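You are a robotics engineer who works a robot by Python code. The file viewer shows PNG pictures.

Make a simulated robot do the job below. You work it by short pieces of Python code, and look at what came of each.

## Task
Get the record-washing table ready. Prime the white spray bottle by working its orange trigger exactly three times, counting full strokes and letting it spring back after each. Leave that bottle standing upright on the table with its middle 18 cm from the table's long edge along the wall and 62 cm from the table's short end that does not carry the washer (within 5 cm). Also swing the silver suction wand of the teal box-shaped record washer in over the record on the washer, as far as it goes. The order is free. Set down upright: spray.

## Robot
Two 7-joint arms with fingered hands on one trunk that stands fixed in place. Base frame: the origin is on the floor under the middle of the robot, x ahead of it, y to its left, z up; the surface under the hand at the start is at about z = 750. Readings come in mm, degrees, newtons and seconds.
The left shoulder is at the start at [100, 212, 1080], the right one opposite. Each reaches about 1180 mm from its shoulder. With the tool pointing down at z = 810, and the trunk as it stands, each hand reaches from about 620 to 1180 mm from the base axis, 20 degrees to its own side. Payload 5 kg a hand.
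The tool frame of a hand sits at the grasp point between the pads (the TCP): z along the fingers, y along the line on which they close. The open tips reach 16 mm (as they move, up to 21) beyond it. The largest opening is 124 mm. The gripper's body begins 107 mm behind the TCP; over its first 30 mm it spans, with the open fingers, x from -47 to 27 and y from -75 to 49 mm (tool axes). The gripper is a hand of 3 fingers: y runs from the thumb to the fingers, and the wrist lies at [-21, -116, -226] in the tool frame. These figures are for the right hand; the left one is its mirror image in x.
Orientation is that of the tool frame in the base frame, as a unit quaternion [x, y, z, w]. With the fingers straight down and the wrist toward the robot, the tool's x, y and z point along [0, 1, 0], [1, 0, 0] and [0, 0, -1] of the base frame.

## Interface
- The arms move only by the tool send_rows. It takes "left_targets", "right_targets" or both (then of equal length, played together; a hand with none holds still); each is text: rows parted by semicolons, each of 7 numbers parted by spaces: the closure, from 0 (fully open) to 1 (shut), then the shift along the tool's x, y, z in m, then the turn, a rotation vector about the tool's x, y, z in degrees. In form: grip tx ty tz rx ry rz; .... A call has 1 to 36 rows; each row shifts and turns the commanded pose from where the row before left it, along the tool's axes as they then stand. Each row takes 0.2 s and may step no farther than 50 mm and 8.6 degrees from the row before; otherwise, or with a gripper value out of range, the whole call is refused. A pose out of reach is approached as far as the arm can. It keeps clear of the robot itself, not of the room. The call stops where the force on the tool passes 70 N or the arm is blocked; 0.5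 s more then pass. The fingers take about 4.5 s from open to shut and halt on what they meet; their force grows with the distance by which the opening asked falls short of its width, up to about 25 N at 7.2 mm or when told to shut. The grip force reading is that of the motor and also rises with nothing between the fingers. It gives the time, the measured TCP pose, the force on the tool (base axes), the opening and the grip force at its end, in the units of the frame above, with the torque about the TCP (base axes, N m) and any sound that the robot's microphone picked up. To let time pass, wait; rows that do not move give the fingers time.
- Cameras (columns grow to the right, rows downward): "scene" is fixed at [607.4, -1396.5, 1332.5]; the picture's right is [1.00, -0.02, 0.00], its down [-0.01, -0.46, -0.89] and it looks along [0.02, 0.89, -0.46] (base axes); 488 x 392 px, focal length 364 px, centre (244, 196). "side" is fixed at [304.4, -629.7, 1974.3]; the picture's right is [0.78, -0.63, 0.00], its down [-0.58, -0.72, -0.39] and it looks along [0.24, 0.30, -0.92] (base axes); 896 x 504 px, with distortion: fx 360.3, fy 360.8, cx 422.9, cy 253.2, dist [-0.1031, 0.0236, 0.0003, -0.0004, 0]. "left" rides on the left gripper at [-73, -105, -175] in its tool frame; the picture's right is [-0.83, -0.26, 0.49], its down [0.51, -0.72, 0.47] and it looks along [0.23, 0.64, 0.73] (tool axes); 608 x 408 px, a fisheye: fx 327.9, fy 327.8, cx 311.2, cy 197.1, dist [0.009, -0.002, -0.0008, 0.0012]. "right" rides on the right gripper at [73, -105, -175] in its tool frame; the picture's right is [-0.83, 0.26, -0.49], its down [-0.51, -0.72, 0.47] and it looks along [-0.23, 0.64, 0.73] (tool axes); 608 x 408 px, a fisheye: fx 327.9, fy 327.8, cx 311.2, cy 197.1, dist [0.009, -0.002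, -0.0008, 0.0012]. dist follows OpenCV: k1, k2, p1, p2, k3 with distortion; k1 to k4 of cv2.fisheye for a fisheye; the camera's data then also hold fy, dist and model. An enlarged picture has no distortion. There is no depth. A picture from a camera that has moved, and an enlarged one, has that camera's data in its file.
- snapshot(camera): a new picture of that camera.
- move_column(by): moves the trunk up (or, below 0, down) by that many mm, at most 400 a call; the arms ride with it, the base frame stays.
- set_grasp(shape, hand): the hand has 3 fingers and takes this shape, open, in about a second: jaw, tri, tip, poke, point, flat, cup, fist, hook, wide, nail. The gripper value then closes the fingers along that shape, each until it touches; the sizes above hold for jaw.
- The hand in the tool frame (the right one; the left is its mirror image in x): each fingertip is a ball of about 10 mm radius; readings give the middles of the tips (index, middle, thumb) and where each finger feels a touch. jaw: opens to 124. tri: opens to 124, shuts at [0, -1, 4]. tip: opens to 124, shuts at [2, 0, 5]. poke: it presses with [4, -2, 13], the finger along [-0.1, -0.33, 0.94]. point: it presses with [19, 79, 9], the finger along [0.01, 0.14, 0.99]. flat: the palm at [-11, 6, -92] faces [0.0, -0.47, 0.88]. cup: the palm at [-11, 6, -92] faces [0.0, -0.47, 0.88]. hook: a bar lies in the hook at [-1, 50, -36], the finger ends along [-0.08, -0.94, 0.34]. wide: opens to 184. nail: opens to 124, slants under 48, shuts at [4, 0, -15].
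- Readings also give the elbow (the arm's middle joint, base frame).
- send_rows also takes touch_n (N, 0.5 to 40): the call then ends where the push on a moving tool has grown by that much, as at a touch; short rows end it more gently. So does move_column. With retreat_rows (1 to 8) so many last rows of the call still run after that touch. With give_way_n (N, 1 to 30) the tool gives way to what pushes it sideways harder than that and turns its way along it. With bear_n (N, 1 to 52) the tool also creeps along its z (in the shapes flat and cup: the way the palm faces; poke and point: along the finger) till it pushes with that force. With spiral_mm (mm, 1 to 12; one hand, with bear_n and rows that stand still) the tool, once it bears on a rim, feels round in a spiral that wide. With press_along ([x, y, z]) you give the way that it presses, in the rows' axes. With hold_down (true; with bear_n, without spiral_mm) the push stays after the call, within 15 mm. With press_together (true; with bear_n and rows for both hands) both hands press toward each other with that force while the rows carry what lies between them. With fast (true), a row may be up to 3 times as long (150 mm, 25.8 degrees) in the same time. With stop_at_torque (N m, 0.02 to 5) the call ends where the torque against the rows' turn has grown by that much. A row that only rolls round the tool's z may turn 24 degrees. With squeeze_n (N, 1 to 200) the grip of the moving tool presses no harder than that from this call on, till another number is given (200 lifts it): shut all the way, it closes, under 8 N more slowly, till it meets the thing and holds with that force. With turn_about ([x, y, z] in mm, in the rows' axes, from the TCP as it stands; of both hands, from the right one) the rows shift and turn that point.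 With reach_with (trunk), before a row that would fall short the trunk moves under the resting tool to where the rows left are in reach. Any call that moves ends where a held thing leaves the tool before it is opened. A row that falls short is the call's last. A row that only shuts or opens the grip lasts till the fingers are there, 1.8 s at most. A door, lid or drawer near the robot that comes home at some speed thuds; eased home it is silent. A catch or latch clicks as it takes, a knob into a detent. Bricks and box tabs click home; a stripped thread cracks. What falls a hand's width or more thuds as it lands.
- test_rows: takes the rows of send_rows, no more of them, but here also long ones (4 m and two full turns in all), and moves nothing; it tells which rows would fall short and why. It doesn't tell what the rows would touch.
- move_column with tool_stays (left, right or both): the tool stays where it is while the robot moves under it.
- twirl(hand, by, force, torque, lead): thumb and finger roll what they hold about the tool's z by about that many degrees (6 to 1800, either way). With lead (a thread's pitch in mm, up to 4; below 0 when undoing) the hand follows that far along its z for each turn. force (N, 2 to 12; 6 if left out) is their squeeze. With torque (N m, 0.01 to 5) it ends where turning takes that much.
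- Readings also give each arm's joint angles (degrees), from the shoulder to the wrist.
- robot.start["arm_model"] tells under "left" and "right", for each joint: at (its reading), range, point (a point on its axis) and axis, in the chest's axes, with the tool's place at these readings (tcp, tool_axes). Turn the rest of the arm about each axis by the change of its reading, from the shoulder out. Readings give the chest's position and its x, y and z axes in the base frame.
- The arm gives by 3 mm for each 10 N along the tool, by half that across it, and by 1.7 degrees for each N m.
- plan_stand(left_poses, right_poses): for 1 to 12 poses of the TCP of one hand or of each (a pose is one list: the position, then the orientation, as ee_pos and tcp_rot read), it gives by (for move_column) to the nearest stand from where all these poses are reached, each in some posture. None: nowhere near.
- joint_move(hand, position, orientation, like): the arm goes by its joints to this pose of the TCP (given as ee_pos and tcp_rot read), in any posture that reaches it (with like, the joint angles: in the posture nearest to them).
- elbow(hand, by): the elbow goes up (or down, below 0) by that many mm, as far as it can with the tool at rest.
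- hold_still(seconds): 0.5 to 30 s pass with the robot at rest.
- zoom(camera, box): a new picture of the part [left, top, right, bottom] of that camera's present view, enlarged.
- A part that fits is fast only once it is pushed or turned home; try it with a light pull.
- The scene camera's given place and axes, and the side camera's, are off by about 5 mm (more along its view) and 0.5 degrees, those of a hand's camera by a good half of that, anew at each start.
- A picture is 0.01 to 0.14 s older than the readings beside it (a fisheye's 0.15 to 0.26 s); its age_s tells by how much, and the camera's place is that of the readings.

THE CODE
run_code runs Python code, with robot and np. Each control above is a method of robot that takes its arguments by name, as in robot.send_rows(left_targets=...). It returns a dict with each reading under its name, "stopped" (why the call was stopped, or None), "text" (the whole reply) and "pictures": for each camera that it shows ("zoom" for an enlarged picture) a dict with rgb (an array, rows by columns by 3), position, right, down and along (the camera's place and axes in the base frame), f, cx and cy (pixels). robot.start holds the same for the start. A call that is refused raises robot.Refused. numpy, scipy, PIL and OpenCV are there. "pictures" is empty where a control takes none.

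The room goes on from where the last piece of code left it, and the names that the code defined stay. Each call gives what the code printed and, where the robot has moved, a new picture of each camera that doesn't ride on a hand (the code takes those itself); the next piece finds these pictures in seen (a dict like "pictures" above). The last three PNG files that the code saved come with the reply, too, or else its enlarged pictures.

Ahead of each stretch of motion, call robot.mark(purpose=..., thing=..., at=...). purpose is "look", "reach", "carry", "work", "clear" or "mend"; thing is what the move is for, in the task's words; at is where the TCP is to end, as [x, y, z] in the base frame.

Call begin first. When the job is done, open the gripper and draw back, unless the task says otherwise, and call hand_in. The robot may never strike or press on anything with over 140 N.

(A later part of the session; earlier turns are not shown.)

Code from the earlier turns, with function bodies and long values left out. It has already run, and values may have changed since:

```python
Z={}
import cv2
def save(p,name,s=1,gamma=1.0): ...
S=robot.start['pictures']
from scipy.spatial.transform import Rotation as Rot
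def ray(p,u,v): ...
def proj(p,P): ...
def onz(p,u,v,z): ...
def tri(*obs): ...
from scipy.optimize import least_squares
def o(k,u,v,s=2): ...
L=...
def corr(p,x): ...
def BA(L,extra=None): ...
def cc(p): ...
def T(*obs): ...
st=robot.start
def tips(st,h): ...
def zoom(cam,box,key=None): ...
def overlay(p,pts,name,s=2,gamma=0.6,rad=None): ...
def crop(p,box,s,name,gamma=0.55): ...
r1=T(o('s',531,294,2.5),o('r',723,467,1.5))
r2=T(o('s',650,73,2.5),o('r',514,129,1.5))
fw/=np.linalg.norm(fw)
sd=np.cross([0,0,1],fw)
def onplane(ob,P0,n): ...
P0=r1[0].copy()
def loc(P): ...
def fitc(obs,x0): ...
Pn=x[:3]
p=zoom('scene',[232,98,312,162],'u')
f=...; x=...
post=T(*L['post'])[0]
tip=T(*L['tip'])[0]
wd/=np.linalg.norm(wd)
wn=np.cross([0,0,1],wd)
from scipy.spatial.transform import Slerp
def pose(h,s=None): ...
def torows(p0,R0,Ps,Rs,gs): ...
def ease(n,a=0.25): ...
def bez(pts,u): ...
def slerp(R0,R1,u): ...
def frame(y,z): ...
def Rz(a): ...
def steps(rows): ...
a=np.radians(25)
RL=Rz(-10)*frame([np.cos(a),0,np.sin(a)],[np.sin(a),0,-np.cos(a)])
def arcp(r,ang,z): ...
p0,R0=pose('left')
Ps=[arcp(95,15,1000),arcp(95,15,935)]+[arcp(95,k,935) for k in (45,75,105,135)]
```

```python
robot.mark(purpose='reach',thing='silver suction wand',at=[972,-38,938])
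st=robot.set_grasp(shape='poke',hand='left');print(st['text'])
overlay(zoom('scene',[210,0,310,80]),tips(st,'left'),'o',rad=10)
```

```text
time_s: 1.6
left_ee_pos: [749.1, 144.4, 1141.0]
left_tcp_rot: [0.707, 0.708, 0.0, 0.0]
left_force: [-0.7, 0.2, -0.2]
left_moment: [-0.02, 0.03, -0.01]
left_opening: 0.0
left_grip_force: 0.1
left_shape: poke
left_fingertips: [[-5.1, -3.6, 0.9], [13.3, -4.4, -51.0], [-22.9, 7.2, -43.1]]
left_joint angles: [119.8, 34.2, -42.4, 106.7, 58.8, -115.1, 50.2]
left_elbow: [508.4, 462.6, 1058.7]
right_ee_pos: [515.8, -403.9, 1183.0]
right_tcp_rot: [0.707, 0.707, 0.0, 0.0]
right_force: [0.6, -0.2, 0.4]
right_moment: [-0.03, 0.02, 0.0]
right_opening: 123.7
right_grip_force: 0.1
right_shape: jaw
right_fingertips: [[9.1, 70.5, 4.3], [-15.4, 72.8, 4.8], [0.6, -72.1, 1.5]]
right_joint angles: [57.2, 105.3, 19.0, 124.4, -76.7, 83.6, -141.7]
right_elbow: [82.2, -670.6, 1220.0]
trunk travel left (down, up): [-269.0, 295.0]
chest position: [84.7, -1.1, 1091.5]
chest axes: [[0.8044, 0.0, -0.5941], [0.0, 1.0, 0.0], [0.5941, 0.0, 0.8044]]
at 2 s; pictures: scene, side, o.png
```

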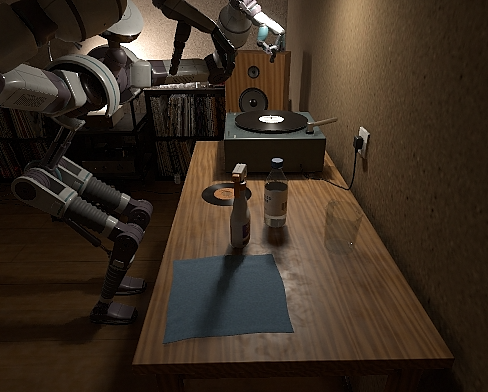

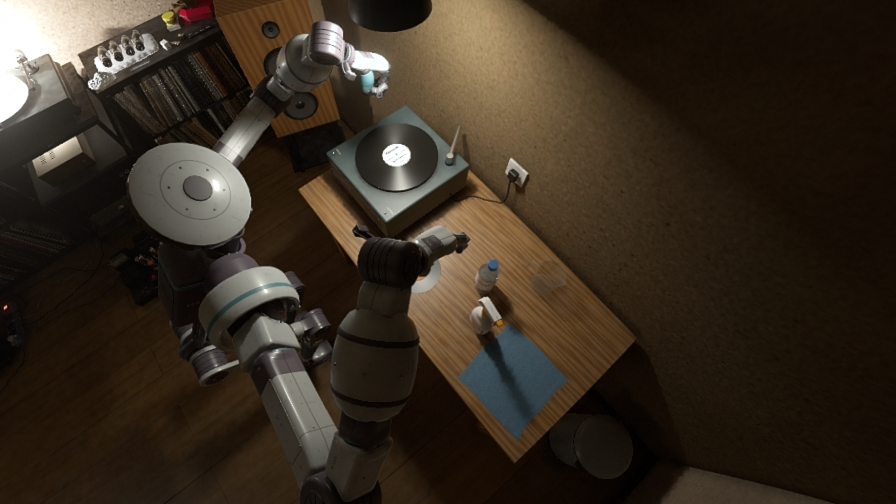

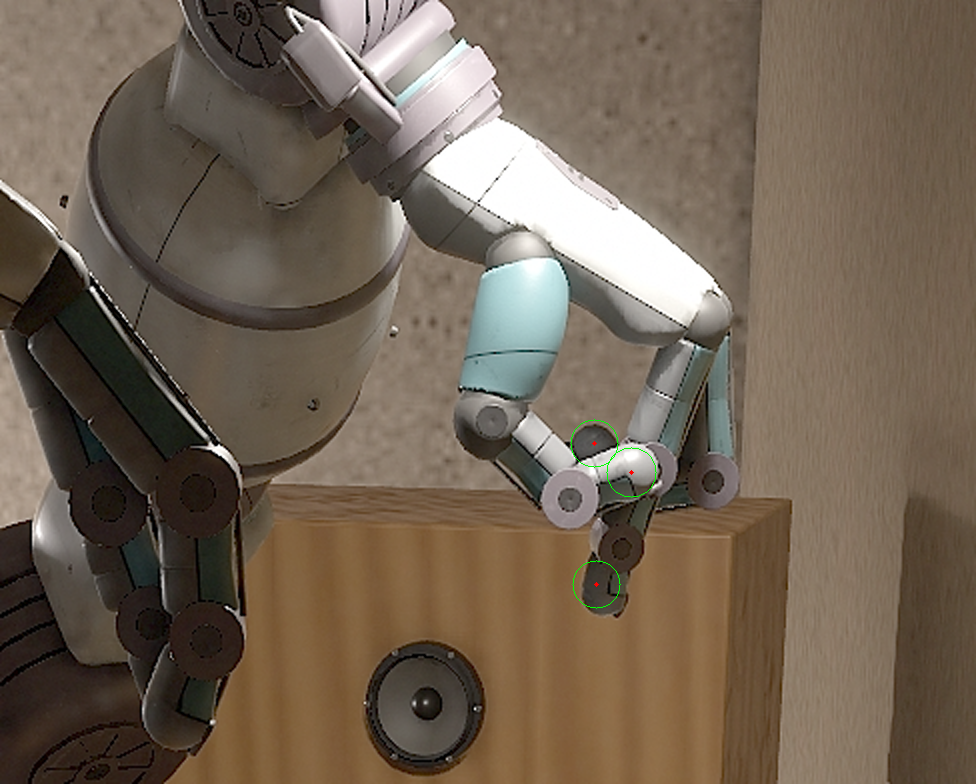

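```python
a=np.radians(18)
RL=Rz(-10)*frame([np.cos(a),0,np.sin(a)],[np.sin(a),0,-np.cos(a)])
offL=RL.apply([-5.1,-3.6,0.9])
p0,R0=pose('left')
goal=arcp(90,14,936.5)-offL
n=18;u=ease(n)
Ps=bez([p0,[900,20,1110],goal+[0,0,130],goal+[0,0,70],goal],u)
rows=torows(p0,R0,Ps,slerp(R0,RL,u/0.7),[0]*n)
print(steps(rows));print(Ps[-7:])
t=robot.test_rows(left_targets=rows)['text'];print(t)
def show(h):
    print('t',st['time_s'],'stopped',st['stopped'])
    for l in st['text'].split('\n'):
        if not l.startswith({'left':'right','right':'left'}[h]) and not l.startswith(('chest axes','time_s')): print('  ',l)
    print('   tips',tips(st,h).round(1).tolist())
if t.startswith('every'):
    robot.mark(purpose='reach',thing='silver suction wand',at=goal.tolist())
    st=robot.send_rows(left_targets=rows);show('left')
    overlay(zoom('scene',[270,85,350,149]),tips(st,'left'),'o',rad=10)
    overlay(zoom('side',[390,105,520,178]),tips(st,'left'),'p',1.3,rad=10)
```

```text
(18, np.float64(26.893986316647077), np.float64(1.9952636417275789))
[[ 950.2  -18.8 1049.1]
 [ 962.3  -28.4 1027.2]
 [ 969.7  -34.2 1002.1]
 [ 972.8  -36.6  977.4]
 [ 973.5  -37.2  958.5]
 [ 973.6  -37.3  945.5]
 [ 973.6  -37.3  938.5]]
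every row is in reach
left fingertips at the last pose, as now bent (base frame): [[970.0, -41.0, 935.0], [957.0, -21.0, 986.0], [963.0, -58.0, 981.0]]
t 5.7 stopped None
   left_ee_pos: [974.2, -37.0, 937.7]
   left_tcp_rot: [0.756, 0.635, 0.1, 0.12]
   left_force: [0.3, -0.2, 0.0]
   left_moment: [0.0, -0.01, 0.01]
   left_opening: 0.0
   left_grip_force: 0.1
   left_shape: poke
   left_fingertips: [[-5.2, 1.4, 3.6], [12.9, -4.1, -56.3], [-8.7, -4.2, -49.5]]
   left_joint angles: [112.2, 21.1, -63.9, 84.8, 33.9, -70.6, 48.3]
   left_elbow: [549.5, 353.0, 986.7]
   left joints allow a turn about the tool's z of: [120.0, -130.0]
   trunk travel left (down, up): [-269.0, 295.0]
   chest position: [83.5, -0.2, 1092.7]
   tips [[975.7, -42.5, 934.7], [955.5, -20.6, 990.0], [953.7, -42.2, 983.5]]
at 6 s; pictures: scene, side, o.png, p.png
```

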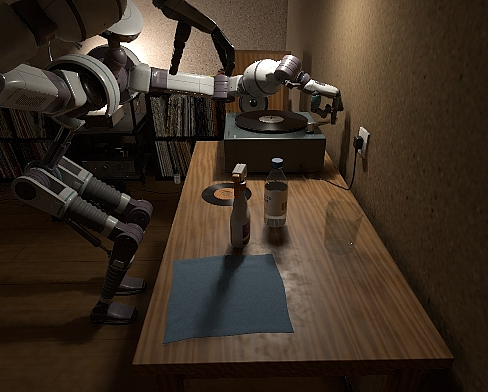

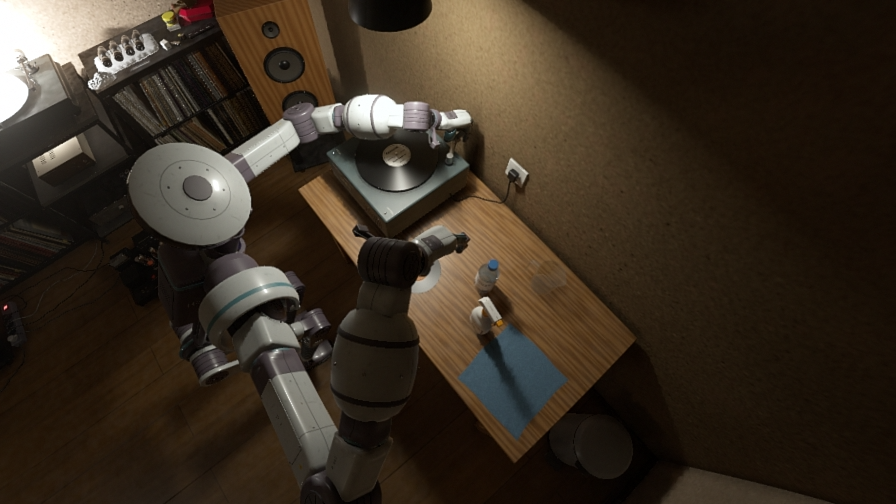

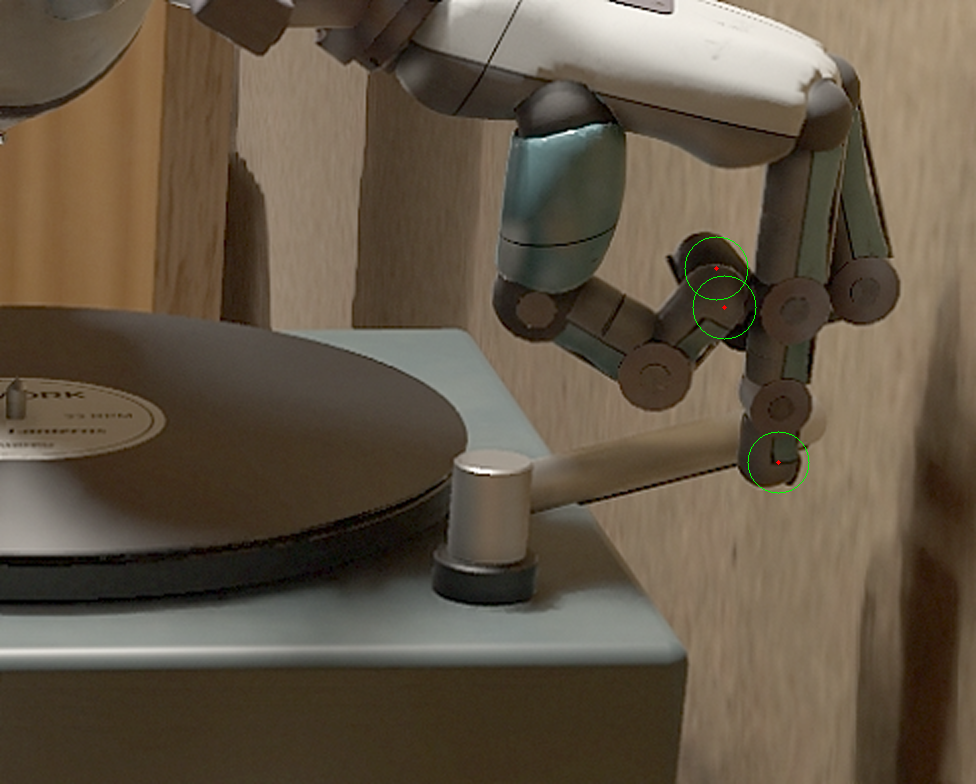

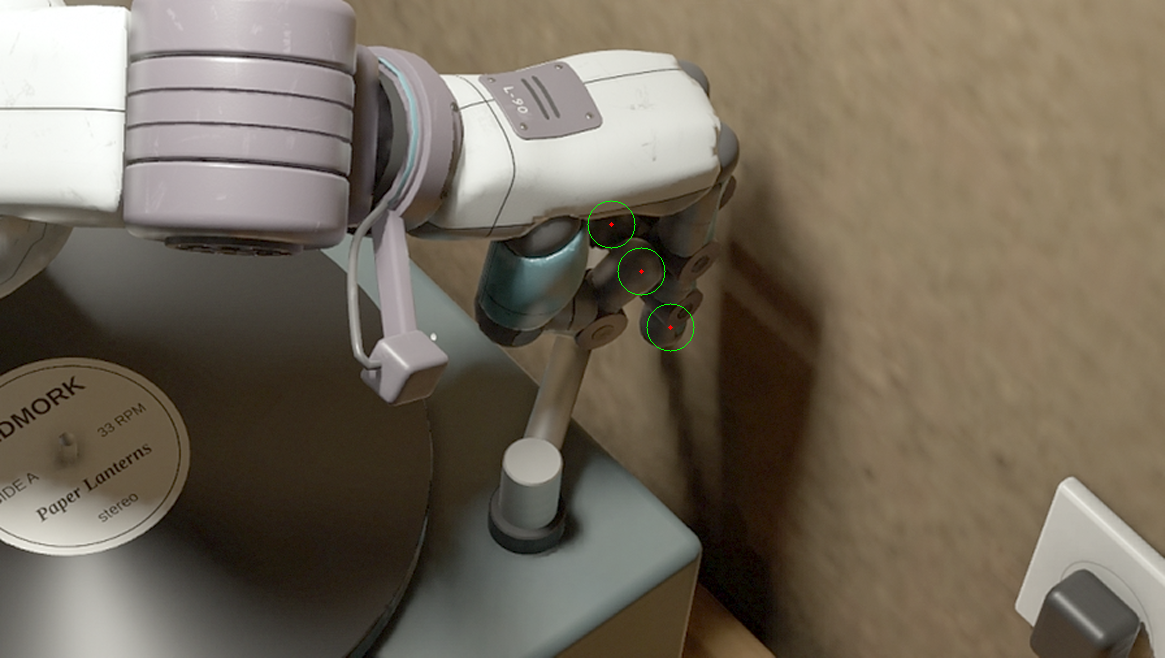

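```python
p0,R0=pose('left')
offL=RL.apply(st['left_fingertips'][0])
angs=np.r_[np.linspace(12.7,116,23)[1:],116+np.cumsum([2,1.5,1.2]+[0.8]*11)]
Ps=np.array([arcp(96,k,935.5)-offL for k in angs])
rows=torows(p0,R0,Ps,[RL]*len(Ps),[0]*len(Ps));print(steps(rows),angs[-1])
robot.mark(purpose='work',thing='silver suction wand',at=(arcp(96,124,935.5)-offL).tolist())
st=robot.send_rows(left_targets=rows,touch_n=6);show('left')
d=tips(st,'left')[0]-post;print(np.degrees(np.arctan2(d[1],d[0])),np.hypot(*d[:2]))
overlay(zoom('scene',[250,85,330,149]),tips(st,'left'),'o',rad=10)
overlay(zoom('side',[360,110,490,183]),tips(st,'left'),'p',1.3,rad=10)
def snap(c):
    p=robot.snapshot(camera=c)['pictures'][c];p['cam']=c;return p
save(snap('left'),'l',2,0.7)
```

```text
(36, np.float64(7.9470371837559695), np.float64(0.08477617589865681)) 129.5
t 15.8 stopped None
   left_ee_pos: [820.6, 18.3, 938.7]
   left_tcp_rot: [0.755, 0.637, 0.101, 0.119]
   left_force: [3.1, 4.1, 2.4]
   left_moment: [0.0, 0.02, 0.06]
   left_opening: 0.0
   left_grip_force: 0.0
   left_shape: poke
   left_fingertips: [[-3.5, 5.0, 5.9], [12.9, -4.1, -56.3], [-8.7, -4.2, -49.5]]
   left_touch: [[-9.3, 0.4, 6.1], -, -]
   left_joint angles: [107.8, 34.6, -62.6, 113.4, 34.0, -82.3, 57.8]
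   left_elbow: [496.9, 458.0, 967.6]
   left joints allow a turn about the tool's z of: [220.0, -110.0]
   trunk travel left (down, up): [-269.0, 295.0]
   chest position: [83.5, 0.3, 1092.6]
   tips [[826.5, 13.7, 934.6], [801.8, 34.5, 991.0], [800.1, 12.9, 984.5]]
125.82527832260968 95.32611686234324
at 16 s; pictures: scene, side, o.png, p.png, l.png
```

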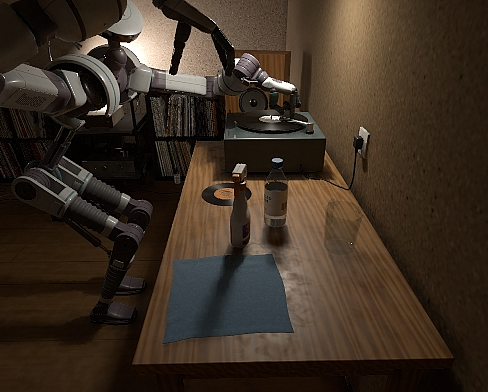

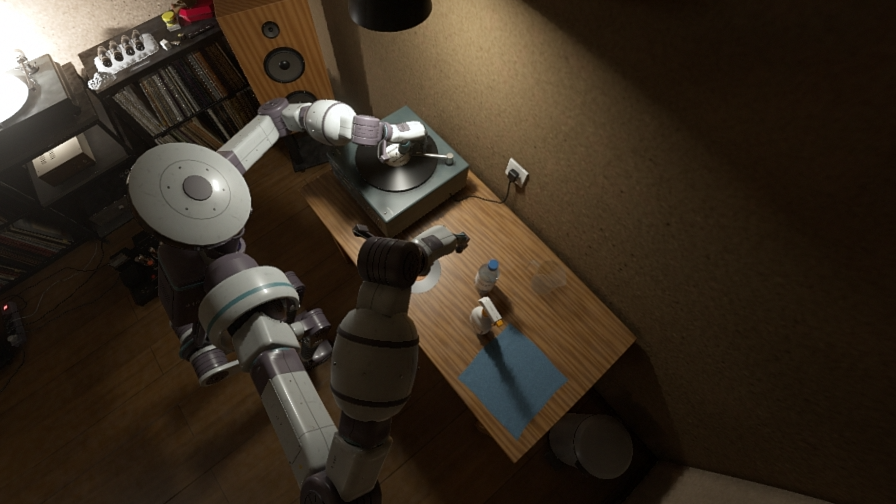

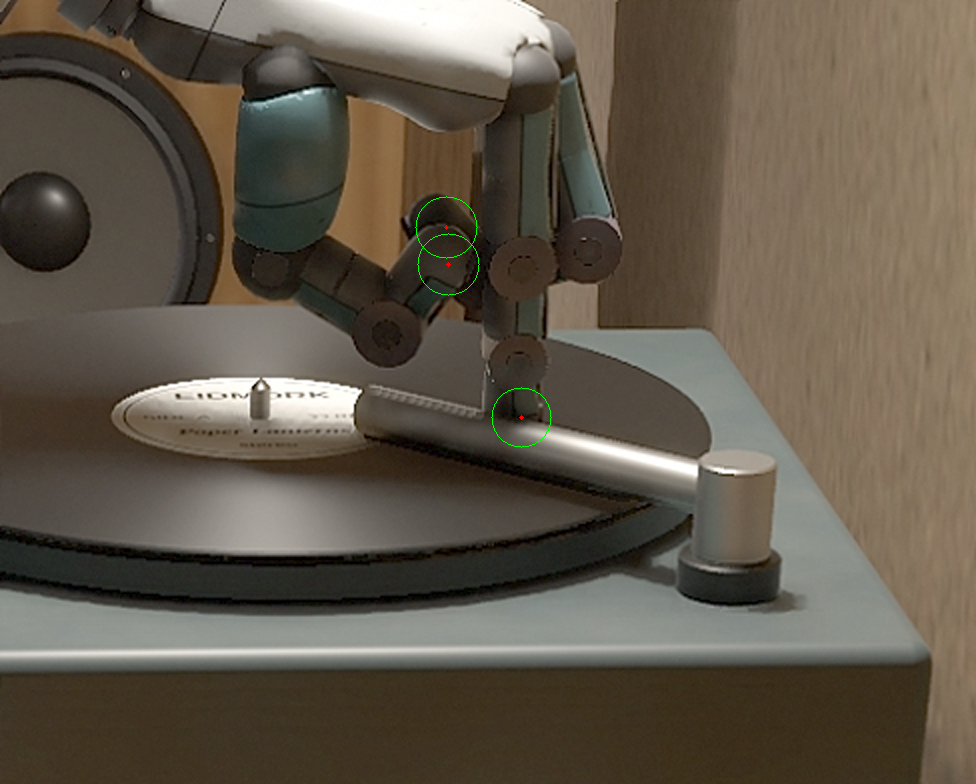

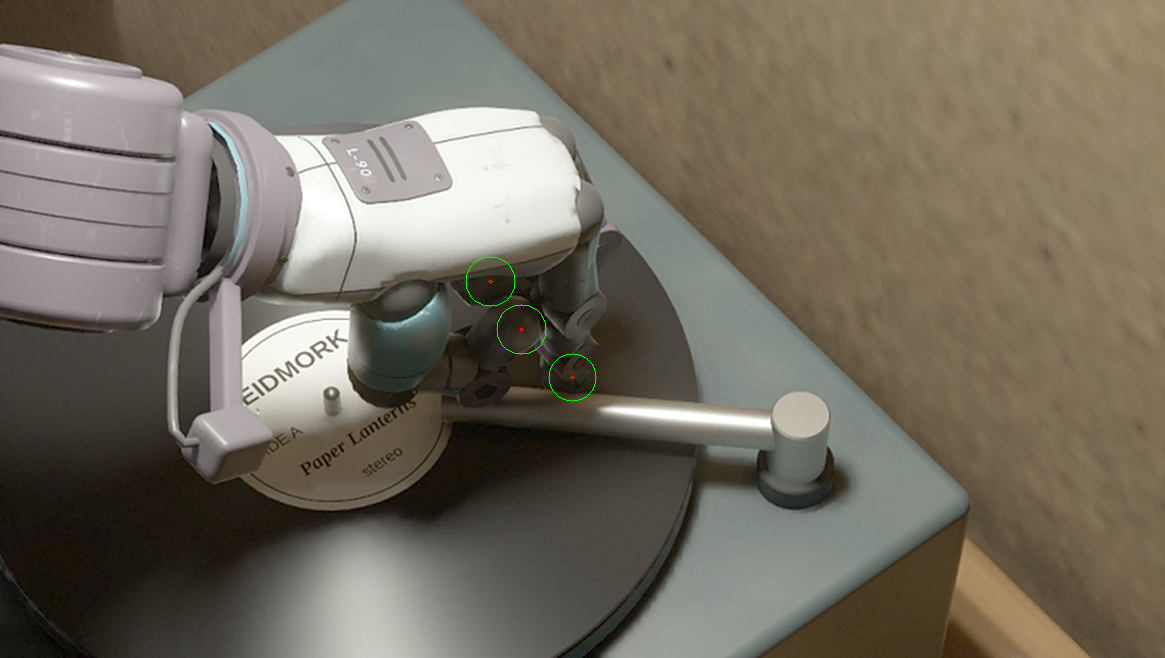

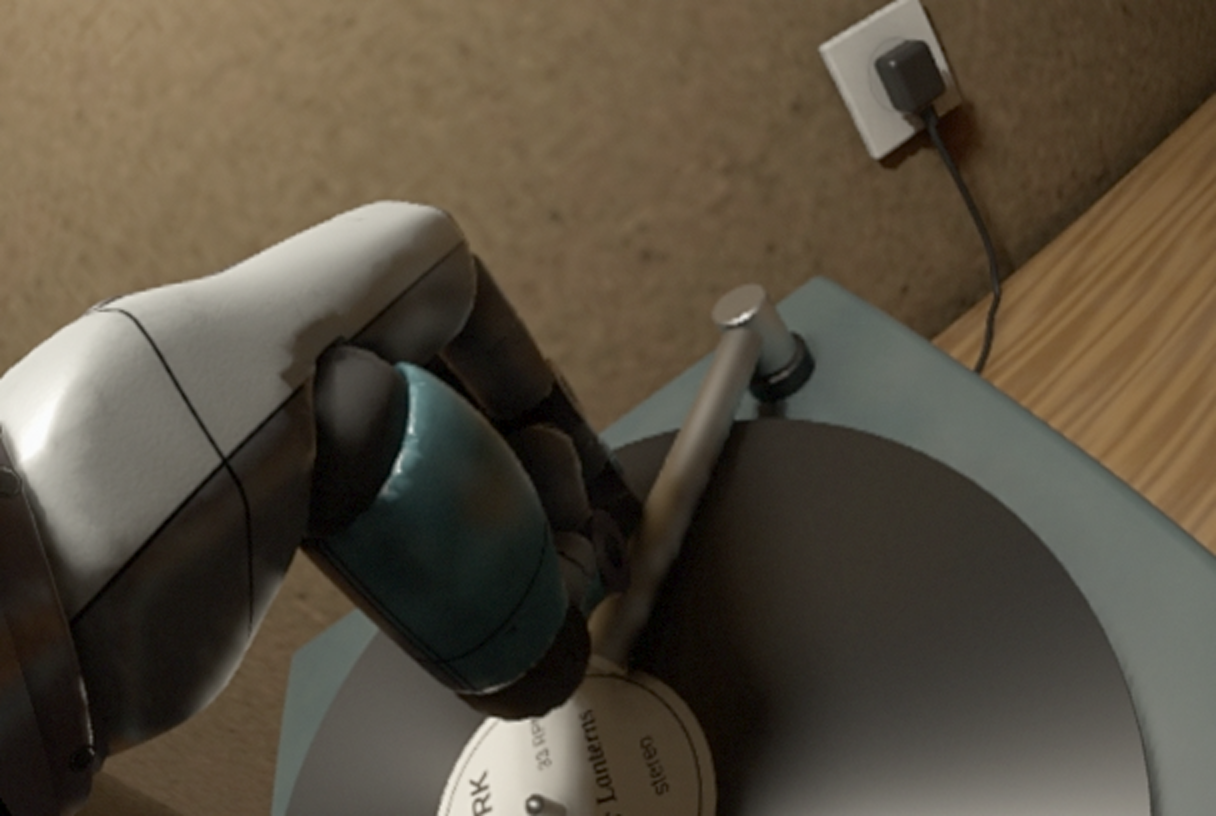

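```python
w0=zoom('scene',[250,85,330,149],'w0');w1=zoom('side',[360,110,490,183],'w1')
d=onz(cc(w1),446/1.3,402/1.3,930)-post;print(np.degrees(np.arctan2(d[1],d[0])))
d=onz(cc(w0),362/2,411/2,930)-post;print(np.degrees(np.arctan2(d[1],d[0])))
pc=Ps[-1]
Ps=np.array([arcp(96,k,935.5)-offL for k in (130.1,130.7,131.3,131.3,131.3,131.3)])
robot.mark(purpose='work',thing='silver suction wand',at=Ps[-1].tolist())
st=robot.send_rows(left_targets=torows(pc,RL,Ps,[RL]*6,[0]*6),touch_n=6);show('left')
w2=zoom('scene',[250,85,330,149],'w2')
A=cv2.cvtColor(w0['rgb'],cv2.COLOR_RGB2GRAY).astype(np.float32);B=cv2.cvtColor(w2['rgb'],cv2.COLOR_RGB2GRAY).astype(np.float32)
print(A[207,170:186],B[207,170:186],sep='\n')
save(np.vstack([w0['rgb'][160:260,100:300],w2['rgb'][160:260,100:300]]),'o',4,0.6)
```

```text
134.64560863324178
135.59173305776278
t 17.1 stopped stopped in row 4 (left hand): the force on the tool changed by as much as was asked; the commanded pose now lies on the row's line, as far along as the tool got
   left_ee_pos: [822.8, 21.1, 940.4]
   left_tcp_rot: [0.753, 0.639, 0.101, 0.12]
   left_force: [4.8, 2.3, 2.7]
   left_moment: [0.0, 0.0, 0.04]
   left_opening: 0.0
   left_grip_force: 0.1
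   left_shape: poke
   left_fingertips: [[-3.7, 1.1, 4.5], [12.9, -4.1, -56.3], [-8.7, -4.2, -49.5]]
   left_touch: [[-9.5, -2.8, 6.2], -, -]
   left_joint angles: [107.8, 34.6, -62.4, 113.3, 33.7, -82.6, 58.0]
   left_elbow: [496.9, 458.0, 967.6]
   left joints allow a turn about the tool's z of: [220.0, -110.0]
   trunk travel left (down, up): [-269.0, 294.0]
   chest position: [83.9, 0.2, 1092.5]
   stopped in row 4 (left hand): the force on the tool changed by as much as was asked; the commanded pose now lies on the row's line, as far along as the tool got
   tips [[824.6, 17.0, 936.5], [803.9, 37.4, 992.6], [802.3, 15.7, 986.2]]
[197. 160. 148. 214. 200. 136.  74.  27.  41.  41.  38.  39.  38.  39.
  36.  35.]
[191. 154. 145. 212. 195. 132.  73.  26.  40.  41.  39.  37.  41.  36.
  35.  36.]
at 17 s; pictures: scene, side, o.png
```

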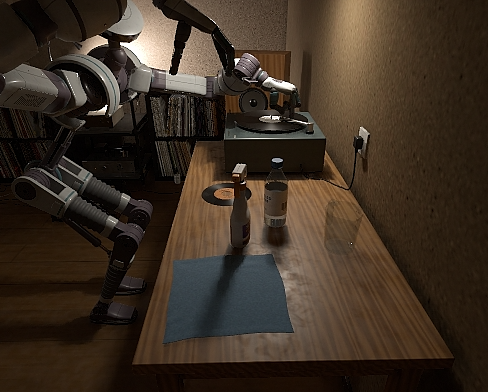

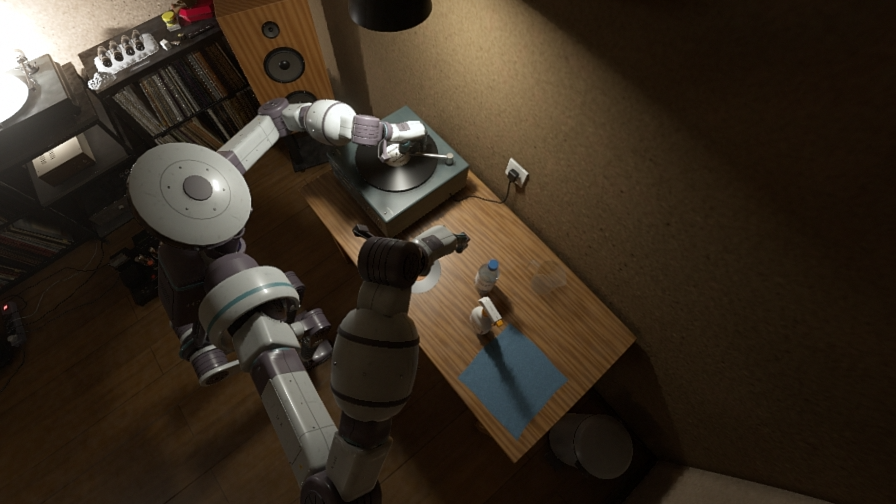

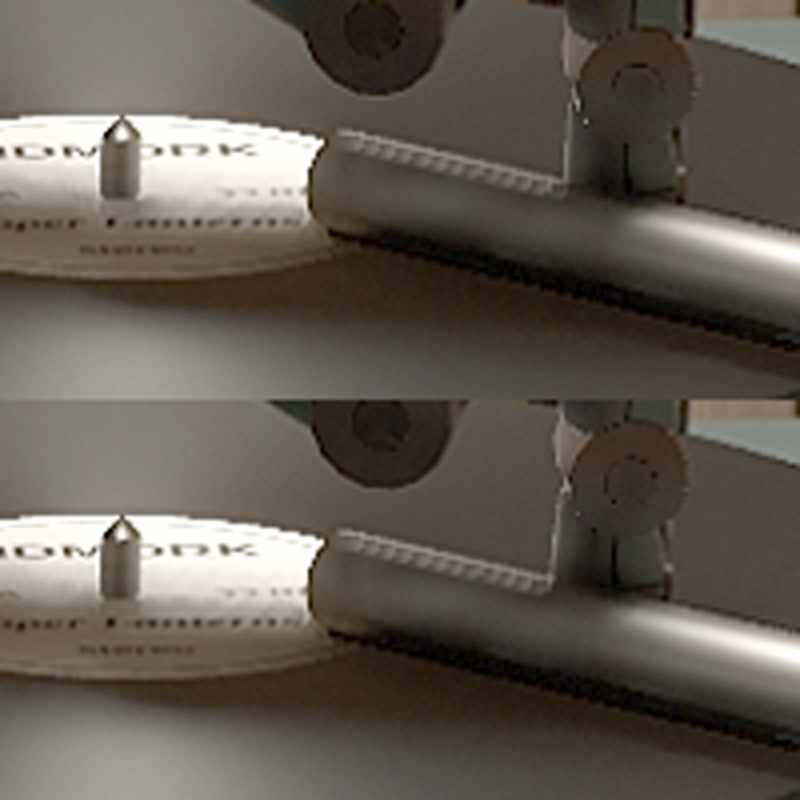

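```python
p0,R0=pose('left')
goal=np.array([780,150,1075.])
n=11;u=ease(n,0.35)
Ps=bez([p0,p0+[22,22,10],p0+[15,40,90],goal],u)
rows=torows(p0,R0,Ps,[R0]*n,[0]*n)
t=robot.test_rows(left_targets=rows)['text'];print(t)
if t.startswith('every'):
    robot.mark(purpose='clear',thing='silver suction wand',at=goal.tolist())
    st=robot.send_rows(left_targets=rows);show('left')
w3=zoom('scene',[250,85,330,149],'w3');save(w3,'o',2,0.6)
B=cv2.cvtColor(w3['rgb'],cv2.COLOR_RGB2GRAY).astype(np.float32);print(B[207,170:186])
N=np.array([612.5,-552.2,0]);up=np.array([0,0,1.])
def B3(f,s,z): return N+f*fw+s*sd+z*up
p0,R0=pose('right')
for tilt in (0,15,30):
    a=np.radians(tilt);RR=frame(fw,sd*np.cos(a)-up*np.sin(a))
    G=B3(14,0,906)
    Ps=[G-RR.apply([0,0,70]),G,B3(0,0,885),np.array([620,-380,910.]),np.array([823,-325,885.])]
    print(tilt,G+RR.apply([-21,-116,-226]))
    print(robot.test_rows(right_targets=torows(p0,R0,Ps,[RR,RR,RR,Rz(15)*RR,Rz(20)*RR],[0]*5))['text'])
```

```text
every row is in reach
left fingertips at the last pose, as now bent (base frame): [[779.0, 143.0, 1071.0], [759.0, 164.0, 1127.0], [757.0, 143.0, 1121.0]]
t 19.8 stopped None
   left_ee_pos: [778.2, 148.3, 1074.0]
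   left_tcp_rot: [0.753, 0.638, 0.101, 0.121]
   left_force: [0.4, 0.9, 0.1]
   left_moment: [-0.01, -0.02, -0.01]
   left_opening: 0.0
   left_grip_force: 0.1
   left_shape: poke
   left_fingertips: [[-5.1, 1.0, 4.1], [12.9, -4.1, -56.3], [-7.8, -5.6, -49.6]]
   left_joint angles: [114.6, 47.6, -51.8, 118.7, 51.6, -86.2, 49.6]
   left_elbow: [441.3, 546.1, 1032.3]
   left joints allow a turn about the tool's z of: [220.0, -120.0]
   trunk travel left (down, up): [-269.0, 294.0]
   chest position: [83.8, 0.4, 1092.2]
   tips [[779.6, 142.9, 1070.4], [759.2, 164.7, 1126.2], [756.4, 144.1, 1119.4]]
[236. 205. 186. 251. 238. 167. 162. 148. 152. 149. 144. 141. 138. 132.
 128. 123.]
0 [ 410.8 -408.   885. ]
right hand would fall short: row 1, 2, 3, 4, 5 (row 1: joint 4 at its end (1 is at the shoulder); short by 199.0 mm and 80.0 degrees; another posture of the arm reaches the last pose; with reach_with the robot looks for a place from which the rows are in reach)
right fingertips at the last pose, as now bent (base frame): [[839.0, -394.0, 894.0], [840.0, -395.0, 869.0], [815.0, -253.0, 885.0]]
15 [ 413.  -408.5  944.2]
right hand would fall short: row 1, 2, 3, 4, 5 (row 1: joint 4 at its end (1 is at the shoulder); short by 177.0 mm and 71.0 degrees; another posture of the arm reaches the last pose; with reach_with the robot looks for a place from which the rows are in reach)
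right fingertips at the last pose, as now bent (base frame): [[841.0, -394.0, 893.0], [835.0, -396.0, 868.0], [815.0, -253.0, 885.0]]
30 [ 430.2 -411.9 1000.8]
right hand would fall short: row 1, 2, 3, 4, 5 (row 1: joint 4 at its end (1 is at the shoulder); short by 148.0 mm and 59.0 degrees; another posture of the arm reaches the last pose; with reach_with the robot looks for a place from which the rows are in reach)
right fingertips at the last pose, as now bent (base frame): [[842.0, -394.0, 891.0], [831.0, -396.0, 869.0], [815.0, -253.0, 884.0]]
at 20 s; pictures: scene, side, o.png
```

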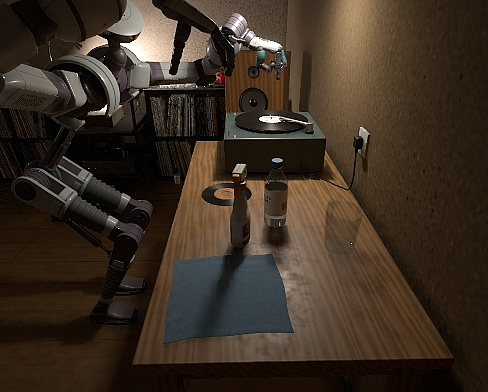

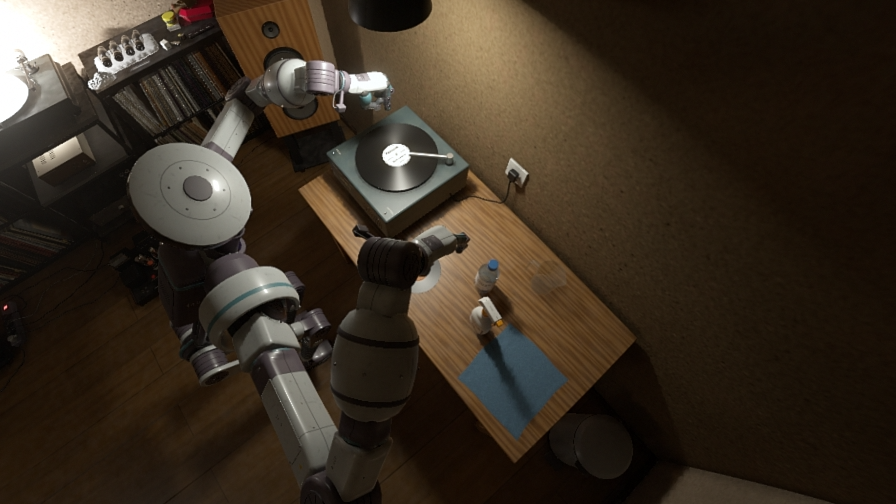

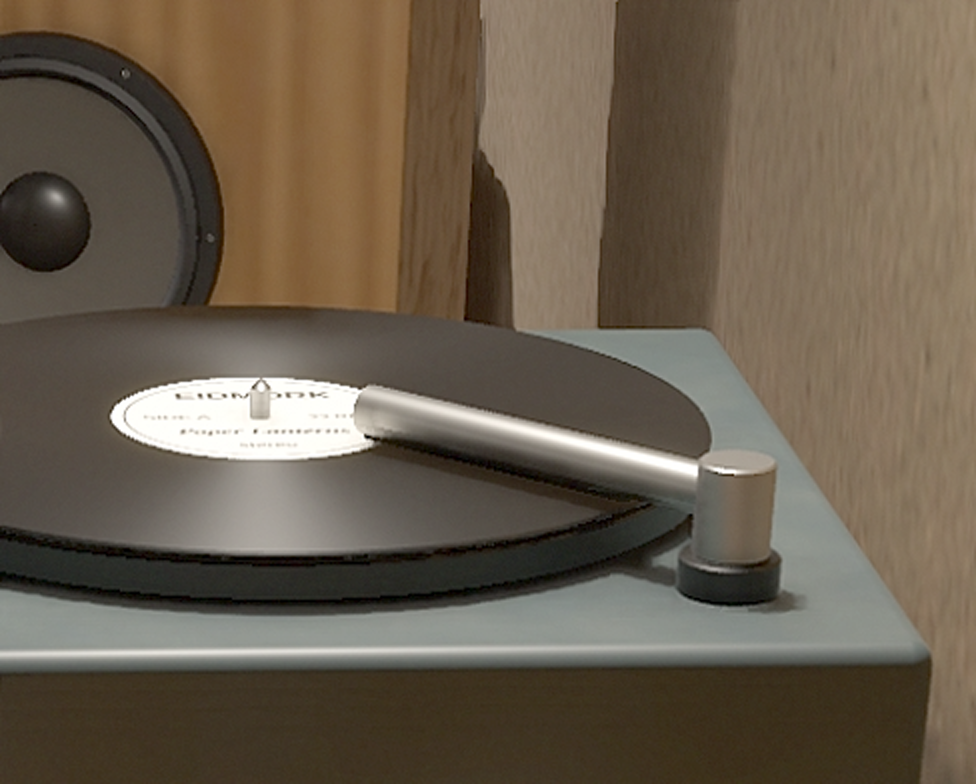

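```python
AM=robot.start['arm_model']
def FK(h,q,s=None):
    s=s or st;m=AM[h];R=np.eye(3);t=np.zeros(3);pts=[]
    for i in range(7):
        ax=np.array(m['axis'][i]);pt=np.array(m['point'][i]);pts.append(R@pt+t)
        Ri=Rot.from_rotvec(ax/np.linalg.norm(ax)*np.radians(q[i]-m['at'][i])).as_matrix()
        t=R@(pt-Ri@pt)+t;R=R@Ri
    Cx=np.array(s['chest axes']).T;c=np.array(s['chest position'])
    return Cx@(R@np.array(m['tcp'])+t)+c,Rot.from_matrix(Cx@R@np.array(m['tool_axes']).T),np.array(pts)@Cx.T+c
q0=np.array(st['right_joint angles']);P,R,J=FK('right',q0);print(P,R.as_quat(),J)
print(R.inv().apply(J[5]-P),R.inv().apply(J[6]-P))
q=q0.copy();q[3]=144;J=FK('right',q)[2];print('min dist',np.linalg.norm(J[5]-J[1]));SH=J[1]
def IK(h,P,R,q0,w=0.02):
    lo,hi=np.array(AM[h]['range']).T
    def res(q):
        p,r,_=FK(h,q);return np.r_[p-P,np.degrees((r.inv()*R).as_rotvec())*4,(q-q0)*w]
    s=least_squares(res,np.clip(q0,lo+.1,hi-.1),bounds=(lo,hi));return s.x,np.linalg.norm(s.fun[:6])
for tilt in (0,15,30):
    a=np.radians(tilt);RR=frame(fw,sd*np.cos(a)-up*np.sin(a))
    for back in (0,40,70):
        G=B3(14,0,906)-RR.apply([0,0,back])
        q,e=IK('right',G,RR,np.array([30,40,0,130,-60,0,-100.]));J=FK('right',q)[2]
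        print(tilt,back,q,round(e,1),'elbow',J[3],'w',J[5],np.linalg.norm(J[5]-J[1]).round())
```

```text
[ 516.3 -403.2 1183.3] [ 0.7  0.7 -0.   0. ] [[  99.9 -127.6 1080.3]
 [  99.9 -211.3 1080.3]
 [  86.5 -349.8 1115.6]
 [  83.  -669.7 1220.9]
 [ 193.4 -609.5 1294.7]
 [ 400.5 -424.4 1408.8]
 [ 433.6 -424.4 1364.9]]
[ -21.3 -115.8 -225.5] [ -21.3  -82.7 -181.6]
min dist 354.35064316810883
0 0 [   3.7   75.1    8.5  135.4  -26.9  -90.2 -172. ] 0.0 elbow [  66.1 -675.1  962.2] w [ 411.3 -408.4  884.7] 417.0
0 40 [  -8.8   72.7   18.4  139.8  -29.5  -90.8 -172. ] 0.0 elbow [  30.5 -671.5  963.6] w [ 372.  -400.6  884.7] 385.0
0 70 [ -16.4   70.3   23.7  143.   -31.8  -90.9 -172. ] 0.0 elbow [   2.2 -666.6  964.8] w [ 342.6 -394.7  884.7] 362.0
15 0 [ -66.    85.7   79.1  138.4   -4.4  -92.2 -172. ] 1.7 elbow [  98.2 -691.  1073.7] w [ 413.2 -408.6  942.2] 395.0
15 40 [ -66.    81.7   78.4  143.5   -5.6  -93.3 -172. ] 2.8 elbow [  65.1 -689.8 1080.6] w [ 375.2 -400.9  951.7] 358.0
15 70 [ -63.9   79.9   74.9  144.    -8.4  -92.7 -172. ] 23.3 elbow [  49.1 -688.4 1080. ] w [ 363.5 -406.5  946.1] 354.0
30 0 [ -66.    87.2   82.   138.8    6.1  -94.6 -172. ] 49.5 elbow [ 110.7 -690.9 1072.8] w [ 423.1 -398.4  958.5] 393.0
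30 40 [ -66.    83.7   83.3  143.8    6.8  -96.6 -172. ] 53.2 elbow [  82.5 -690.8 1079.8] w [ 390.4 -389.2  977.1] 356.0
30 70 [ -66.    83.1   84.2  144.     7.5  -97.6 -172. ] 61.6 elbow [  77.3 -690.5 1081.6] w [ 389.  -391.6  983. ] 354.0
at 20 s; pictures: none, as the robot has not moved
```

```python
WR=np.array([-21,-116,-226.])
def follow(h,Ps,Rs,q):
    out=[]
    for P,R in zip(Ps,Rs):
        q,e=IK(h,P,R,q);J=FK(h,q)[2];out.append(np.r_[q,e,J[3],J[5]])
    return np.array(out)
np.set_printoptions(linewidth=200)
p0,R0=pose('right')
for sgn in (1,-1):
  for tilt in (0,20):
    a=np.radians(tilt);RR=frame(sgn*fw,sd*np.cos(a)-up*np.sin(a))
    G=B3(14,0,910);Gp=G-RR.apply([0,0,40])
    n=20;u=ease(n);Rs=slerp(R0,RR,u)
    w0_=p0+R0.apply(WR);w1_=Gp+RR.apply(WR)
    W=bez([w0_,[390,-580,1120],w1_],u);Ps=W-Rs.apply(WR)
    F=follow('right',Ps,Rs,q0)
    print(sgn,tilt);print(F[[6,10,14,19]]);print(Ps[[6,10,14,17,19]])
    print(robot.test_rows(right_targets=torows(p0,R0,list(Ps)+[G,B3(0,0,890),np.array([620,-340,910.]),np.array([823,-325,890.])],list(Rs)+[RR]*4,[0]*(n+4)))['text'])
```

```text
1 0
[[  49.9   63.    32.5  132.8 -120.1   91.9 -123.7    0.   176.  -646.3  892.7  393.8 -487.3 1244.2]
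 [  41.3   40.2   37.3  137.1 -147.5   79.6 -114.1    0.   158.2 -536.8  732.7  386.9 -494.7 1109.7]
 [  80.9  -20.3   68.9  139.6 -164.    74.1 -165.2    3.2  431.1  -76.7  760.4  377.5 -459.6  976.6]
 [  54.2  -23.    57.7  139.2 -164.    44.3 -129.    16.7  255.5  -52.3  655.2  360.9 -419.2  880. ]]
[[ 601.2 -470.1 1098.1]
 [ 629.3 -523.3 1038.1]
 [ 613.3 -555.7  971.7]
 [ 581.9 -559.6  924.4]
 [ 570.5 -558.1  910. ]]
right hand would fall short: row 14, 15, 18, 19, 20, 21, 22, 23, 24 (row 14: joint 5 at its end (1 is at the shoulder); short by 6.0 mm and 3.0 degrees; another posture of the arm reaches the last pose; with reach_with the robot looks for a place from which the rows are in reach)
right fingertips at the last pose, as now bent (base frame): [[813.0, -395.0, 899.0], [814.0, -396.0, 874.0], [839.0, -254.0, 890.0]]
1 20
[[  52.1   67.8   30.6  131.6 -117.4   98.  -122.1    0.   173.7 -661.3  931.   395.2 -482.7 1270.6]
 [  42.1   49.8   36.7  135.7 -143.7   92.3 -111.1    0.   157.3 -590.5  792.1  390.4 -497.  1157. ]
 [ -11.6   67.9   52.8  140.  -164.    75.1  -47.6    4.6    0.  -665.2  961.3  385.  -466.7 1053.9]
 [ -66.    80.7   91.1  143.8 -164.    92.8   -3.2   31.6   59.5 -689.3 1090.   392.4 -404.9 1022.2]]
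[[ 585.5 -481.3 1101.9]
 [ 610.6 -542.  1038. ]
 [ 602.4 -570.4  970.7]
 [ 580.9 -563.5  933.3]
 [ 572.9 -558.6  923.7]]
right hand would fall short: row 15, 16, 17, 18, 19, 20, 21, 22, 23, 24 (row 15: joint 5 at its end (1 is at the shoulder); short by 7.0 mm and 3.0 degrees; another posture of the arm reaches the last pose; with reach_with the robot looks for a place from which the rows are in reach)
right fingertips at the last pose, as now bent (base frame): [[816.0, -395.0, 897.0], [809.0, -395.0, 873.0], [839.0, -254.0, 889.0]]
-1 0
[[ -66.    75.1  127.3  131.7 -104.2   58.5 -172.     6.2   11.7 -681.  1122.1  390.2 -494.9 1257.6]
 [ -66.    66.2  105.1  134.3 -140.6   23.8 -172.    23.   -55.2 -663.2 1124.2  369.5 -537.2 1121. ]
 [ -66.    63.8   93.7  127.9 -164.    -2.7 -172.    31.2  -74.4 -656.4 1121.2  359.3 -601.8 1049.5]
 [ -66.    62.4   89.3  124.5 -164.   -17.7 -172.   126.6  -85.2 -652.1 1120.8  345.9 -634.6 1020.4]]
[[ 575.1 -512.8 1084.7]
 [ 602.  -558.8 1025.3]
 [ 599.5 -570.7  966. ]
 [ 579.1 -562.4  923.2]
 [ 570.5 -558.1  910. ]]
right hand would fall short: row 15, 16, 17, 18, 19, 20, 21, 22, 23, 24 (row 15: joint 5, 7 at its end (1 is at the shoulder); short by 17.0 mm and 7.0 degrees; another posture of the arm reaches the last pose; with reach_with the robot looks for a place from which the rows are in reach)
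right fingertips at the last pose, as now bent (base frame): [[842.0, -256.0, 881.0], [844.0, -255.0, 906.0], [812.0, -396.0, 890.0]]
-1 20
[[ -66.    78.1  131.6  131.   -96.3   65.6 -172.     8.7   34.2 -684.9 1119.3  393.  -482.9 1282.6]
 [ -66.    68.   110.4  138.  -128.6   34.3 -172.    51.3  -41.9 -667.5 1124.5  366.9 -498.6 1149.3]
 [ -66.    63.2   92.5  131.3 -164.    -0.3 -172.    43.9  -79.  -654.6 1121.5  350.2 -578.7 1042.3]
 [ -66.    62.9   88.2  125.2 -164.   -16.1 -172.    81.8  -82.  -653.5 1119.4  347.1 -627.1 1012.2]]
[[ 561.  -484.7 1092.7]
 [ 584.8 -525.6 1032.3]
 [ 590.  -549.4  973.2]
 [ 578.9 -557.2  934.7]
 [ 572.9 -558.6  923.7]]
right hand would fall short: row 7, 8, 9, 10, 11, 12, 13, 14, 15, 16, 17, 18, 19, 20, 21, 22, 23, 24 (row 7: joint 7 at its end (1 is at the shoulder); short by 17.0 mm and 5.0 degrees; another posture of the arm reaches the last pose; with reach_with the robot looks for a place from which the rows are in reach)
right fingertips at the last pose, as now bent (base frame): [[839.0, -255.0, 880.0], [848.0, -256.0, 904.0], [812.0, -395.0, 889.0]]
at 20 s; pictures: scene, side
```

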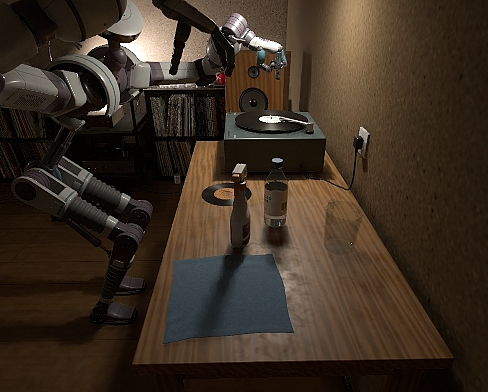

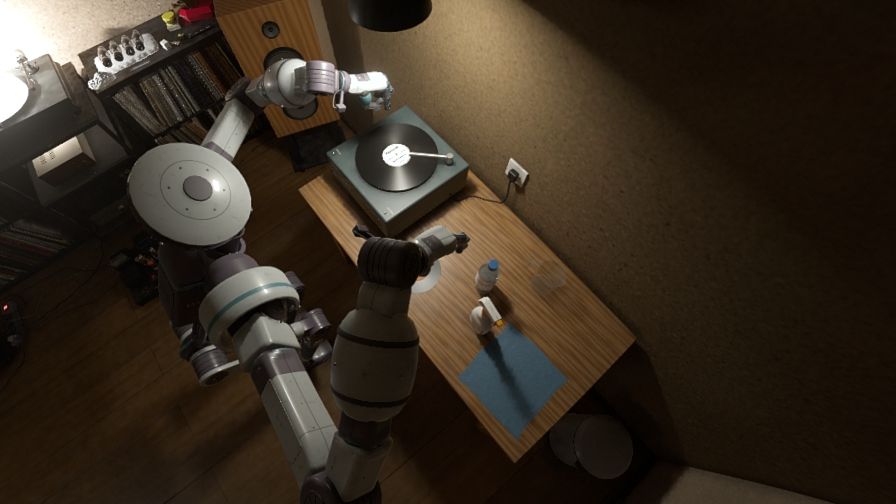

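```python
lo,hi=np.array(AM['right']['range']).T
def IKe(P,R,ez,q0):
    def res(q):
        p,r,J=FK('right',q);return np.r_[p-P,np.degrees((r.inv()*R).as_rotvec())*4,(J[3][2]-ez)*0.3]
    s=least_squares(res,q0);q=(s.x+180)%360-180;return q,np.linalg.norm(s.fun[:6])
def flip(q):
    q=q.copy();q[4]+=180;q[5]*=-1;q[6]+=180;return (q+180)%360-180
for sgn in (1,-1):
  for tilt in (0,20):
    a=np.radians(tilt);RR=frame(sgn*fw,sd*np.cos(a)-up*np.sin(a))
    for nm,G,R in (('grip',B3(14,0,910),RR),('place',np.array([823,-325,890.]),Rz(18*(sgn>0))*RR)):
        for ez in (700,800,900,1000):
            q,e=IKe(G,R,ez,np.array([30,40,0,130,-60,40,-100.]));q2,e2=IKe(G,R,ez,flip(q))
            print(sgn,tilt,nm,FK('right',q)[2][3].round(),q.round(),q2.round()[4:],round(e+e2,1))
```

```text
1 0 grip [  19. -492.  700.] [ 19.  35.  17. 136. 147.  67. -31.] [-33. -67. 149.] 0.0
1 0 grip [  18. -592.  800.] [ 13.  52.  13. 136. 148.  78. -15.] [-32. -78. 165.] 0.0
1 0 grip [  41. -652.  900.] [  8.  66.  10. 136. 151.  86.  -1.] [-29. -86. 179.] 0.0
1 0 grip [  83. -684. 1000.] [ -1.  80.  11. 136. 155.  93.  13.] [ -25.  -93. -167.] 0.0
1 0 place [ 245. -465.  700.] [ 53.  34. -22. 119. 142.  70. -28.] [-38. -70. 152.] 0.0
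1 0 place [ 284. -554.  800.] [ 65.  49. -43. 119. 148.  81. -12.] [-32. -81. 168.] 0.0
1 0 place [364. 146. 900.] [  91.  -52.   75.  119. -151.   34.  176.] [ 29. -34.  -4.] 0.0
1 0 place [ 369. -600. 1000.] [ 111.   58. -100.  119.  -18.  -94. -164.] [162.  94.  16.] 0.0
1 20 grip [  76. -503.  700.] [ 28.  36.  20. 139. 166.  86. -56.] [-14. -86. 124.] 0.0
1 20 grip [  53. -598.  800.] [ 20.  53.  17. 139. 171.  89. -38.] [ -9. -89. 142.] 0.0
1 20 grip [  54. -654.  900.] [ 11.  66.  18. 139. 175.  91. -23.] [ -5. -91. 157.] 0.0
1 20 grip [  71. -683. 1000.] [ -5.  78.  28. 139. 179.  92.  -9.] [ -1. -92. 171.] 0.0
1 20 place [ 285. -438.  700.] [ 58.  30. -17. 122. 159.  84. -54.] [-21. -84. 126.] 0.0
1 20 place [ 307. -541.  800.] [ 68.  46. -36. 122. 167.  90. -35.] [-13. -90. 145.] 0.0
1 20 place [ 331. -591.  900.] [ 85.  56. -58. 122. 175.  92. -20.] [ -5. -92. 160.] 0.0
1 20 place [ 357. -608. 1000.] [ 109.   60.  -87.  122. -178.   93.   -6.] [  2. -93. 174.] 0.0
-1 0 grip [  17. -492.  700.] [ 21.  33.  47. 120. -78.  54.  45.] [ 102.  -54. -135.] 0.0
-1 0 grip [ -52. -570.  800.] [  4.  45.  46. 120. -61.  36.  35.] [ 119.  -36. -145.] 0.0
-1 0 grip [ -76. -620.  900.] [ -13.   55.   49.  120.  145.  -24. -166.] [-35.  24.  14.] 0.0
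-1 0 grip [ -71. -652. 1000.] [ -34.   63.   58.  120. -173.  -20.  157.] [  7.  20. -23.] 0.0
-1 0 place [ 201. -486.  700.] [  46.   35.    1.  117. -123.   33.   76.] [  57.  -33. -104.] 0.0
-1 0 place [ 197. -588.  800.] [ 49.  53. -13. 117.  40. -18. -74.] [-139.   18.  106.] 0.0
-1 0 place [ 212. -642.  900.] [ 60.  66. -33. 117.  -8. -13. -15.] [172.  13. 165.] 0.0
-1 0 place [ 239. -663. 1000.] [ 93.  75. -74. 117. -45. -20.  32.] [ 135.   20. -148.] 0.0
-1 20 grip [  98. -504.  700.] [ 32.  34.  48. 120. -93.  77.  71.] [  87.  -77. -109.] 0.0
-1 20 grip [  -2. -587.  800.] [ 12.  48.  48. 120. -81.  55.  70.] [  99.  -55. -110.] 0.0
-1 20 grip [ -43. -632.  900.] [  -7.   58.   54.  120.  111.  -39. -116.] [-69.  39.  64.] 0.0
-1 20 grip [ -56. -658. 1000.] [ -31.   65.   66.  120.  128.  -27. -129.] [-52.  27.  51.] 0.0
-1 20 place [ 267. -452.  700.] [ 55.  30.   5. 117.  54. -61. -90.] [-126.   61.   90.] 0.0
-1 20 place [ 239. -575.  800.] [ 56.  50. -10. 117.  56. -43. -74.] [-124.   43.  106.] 0.0
-1 20 place [ 235. -635.  900.] [ 65.  64. -28. 117.  52. -30. -58.] [-128.   30.  122.] 0.0
-1 20 place [ 244. -662. 1000.] [ 91.  74. -62. 117.  38. -20. -35.] [-142.   20.  145.] 0.0
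at 20 s; pictures: none, as the robot has not moved
```

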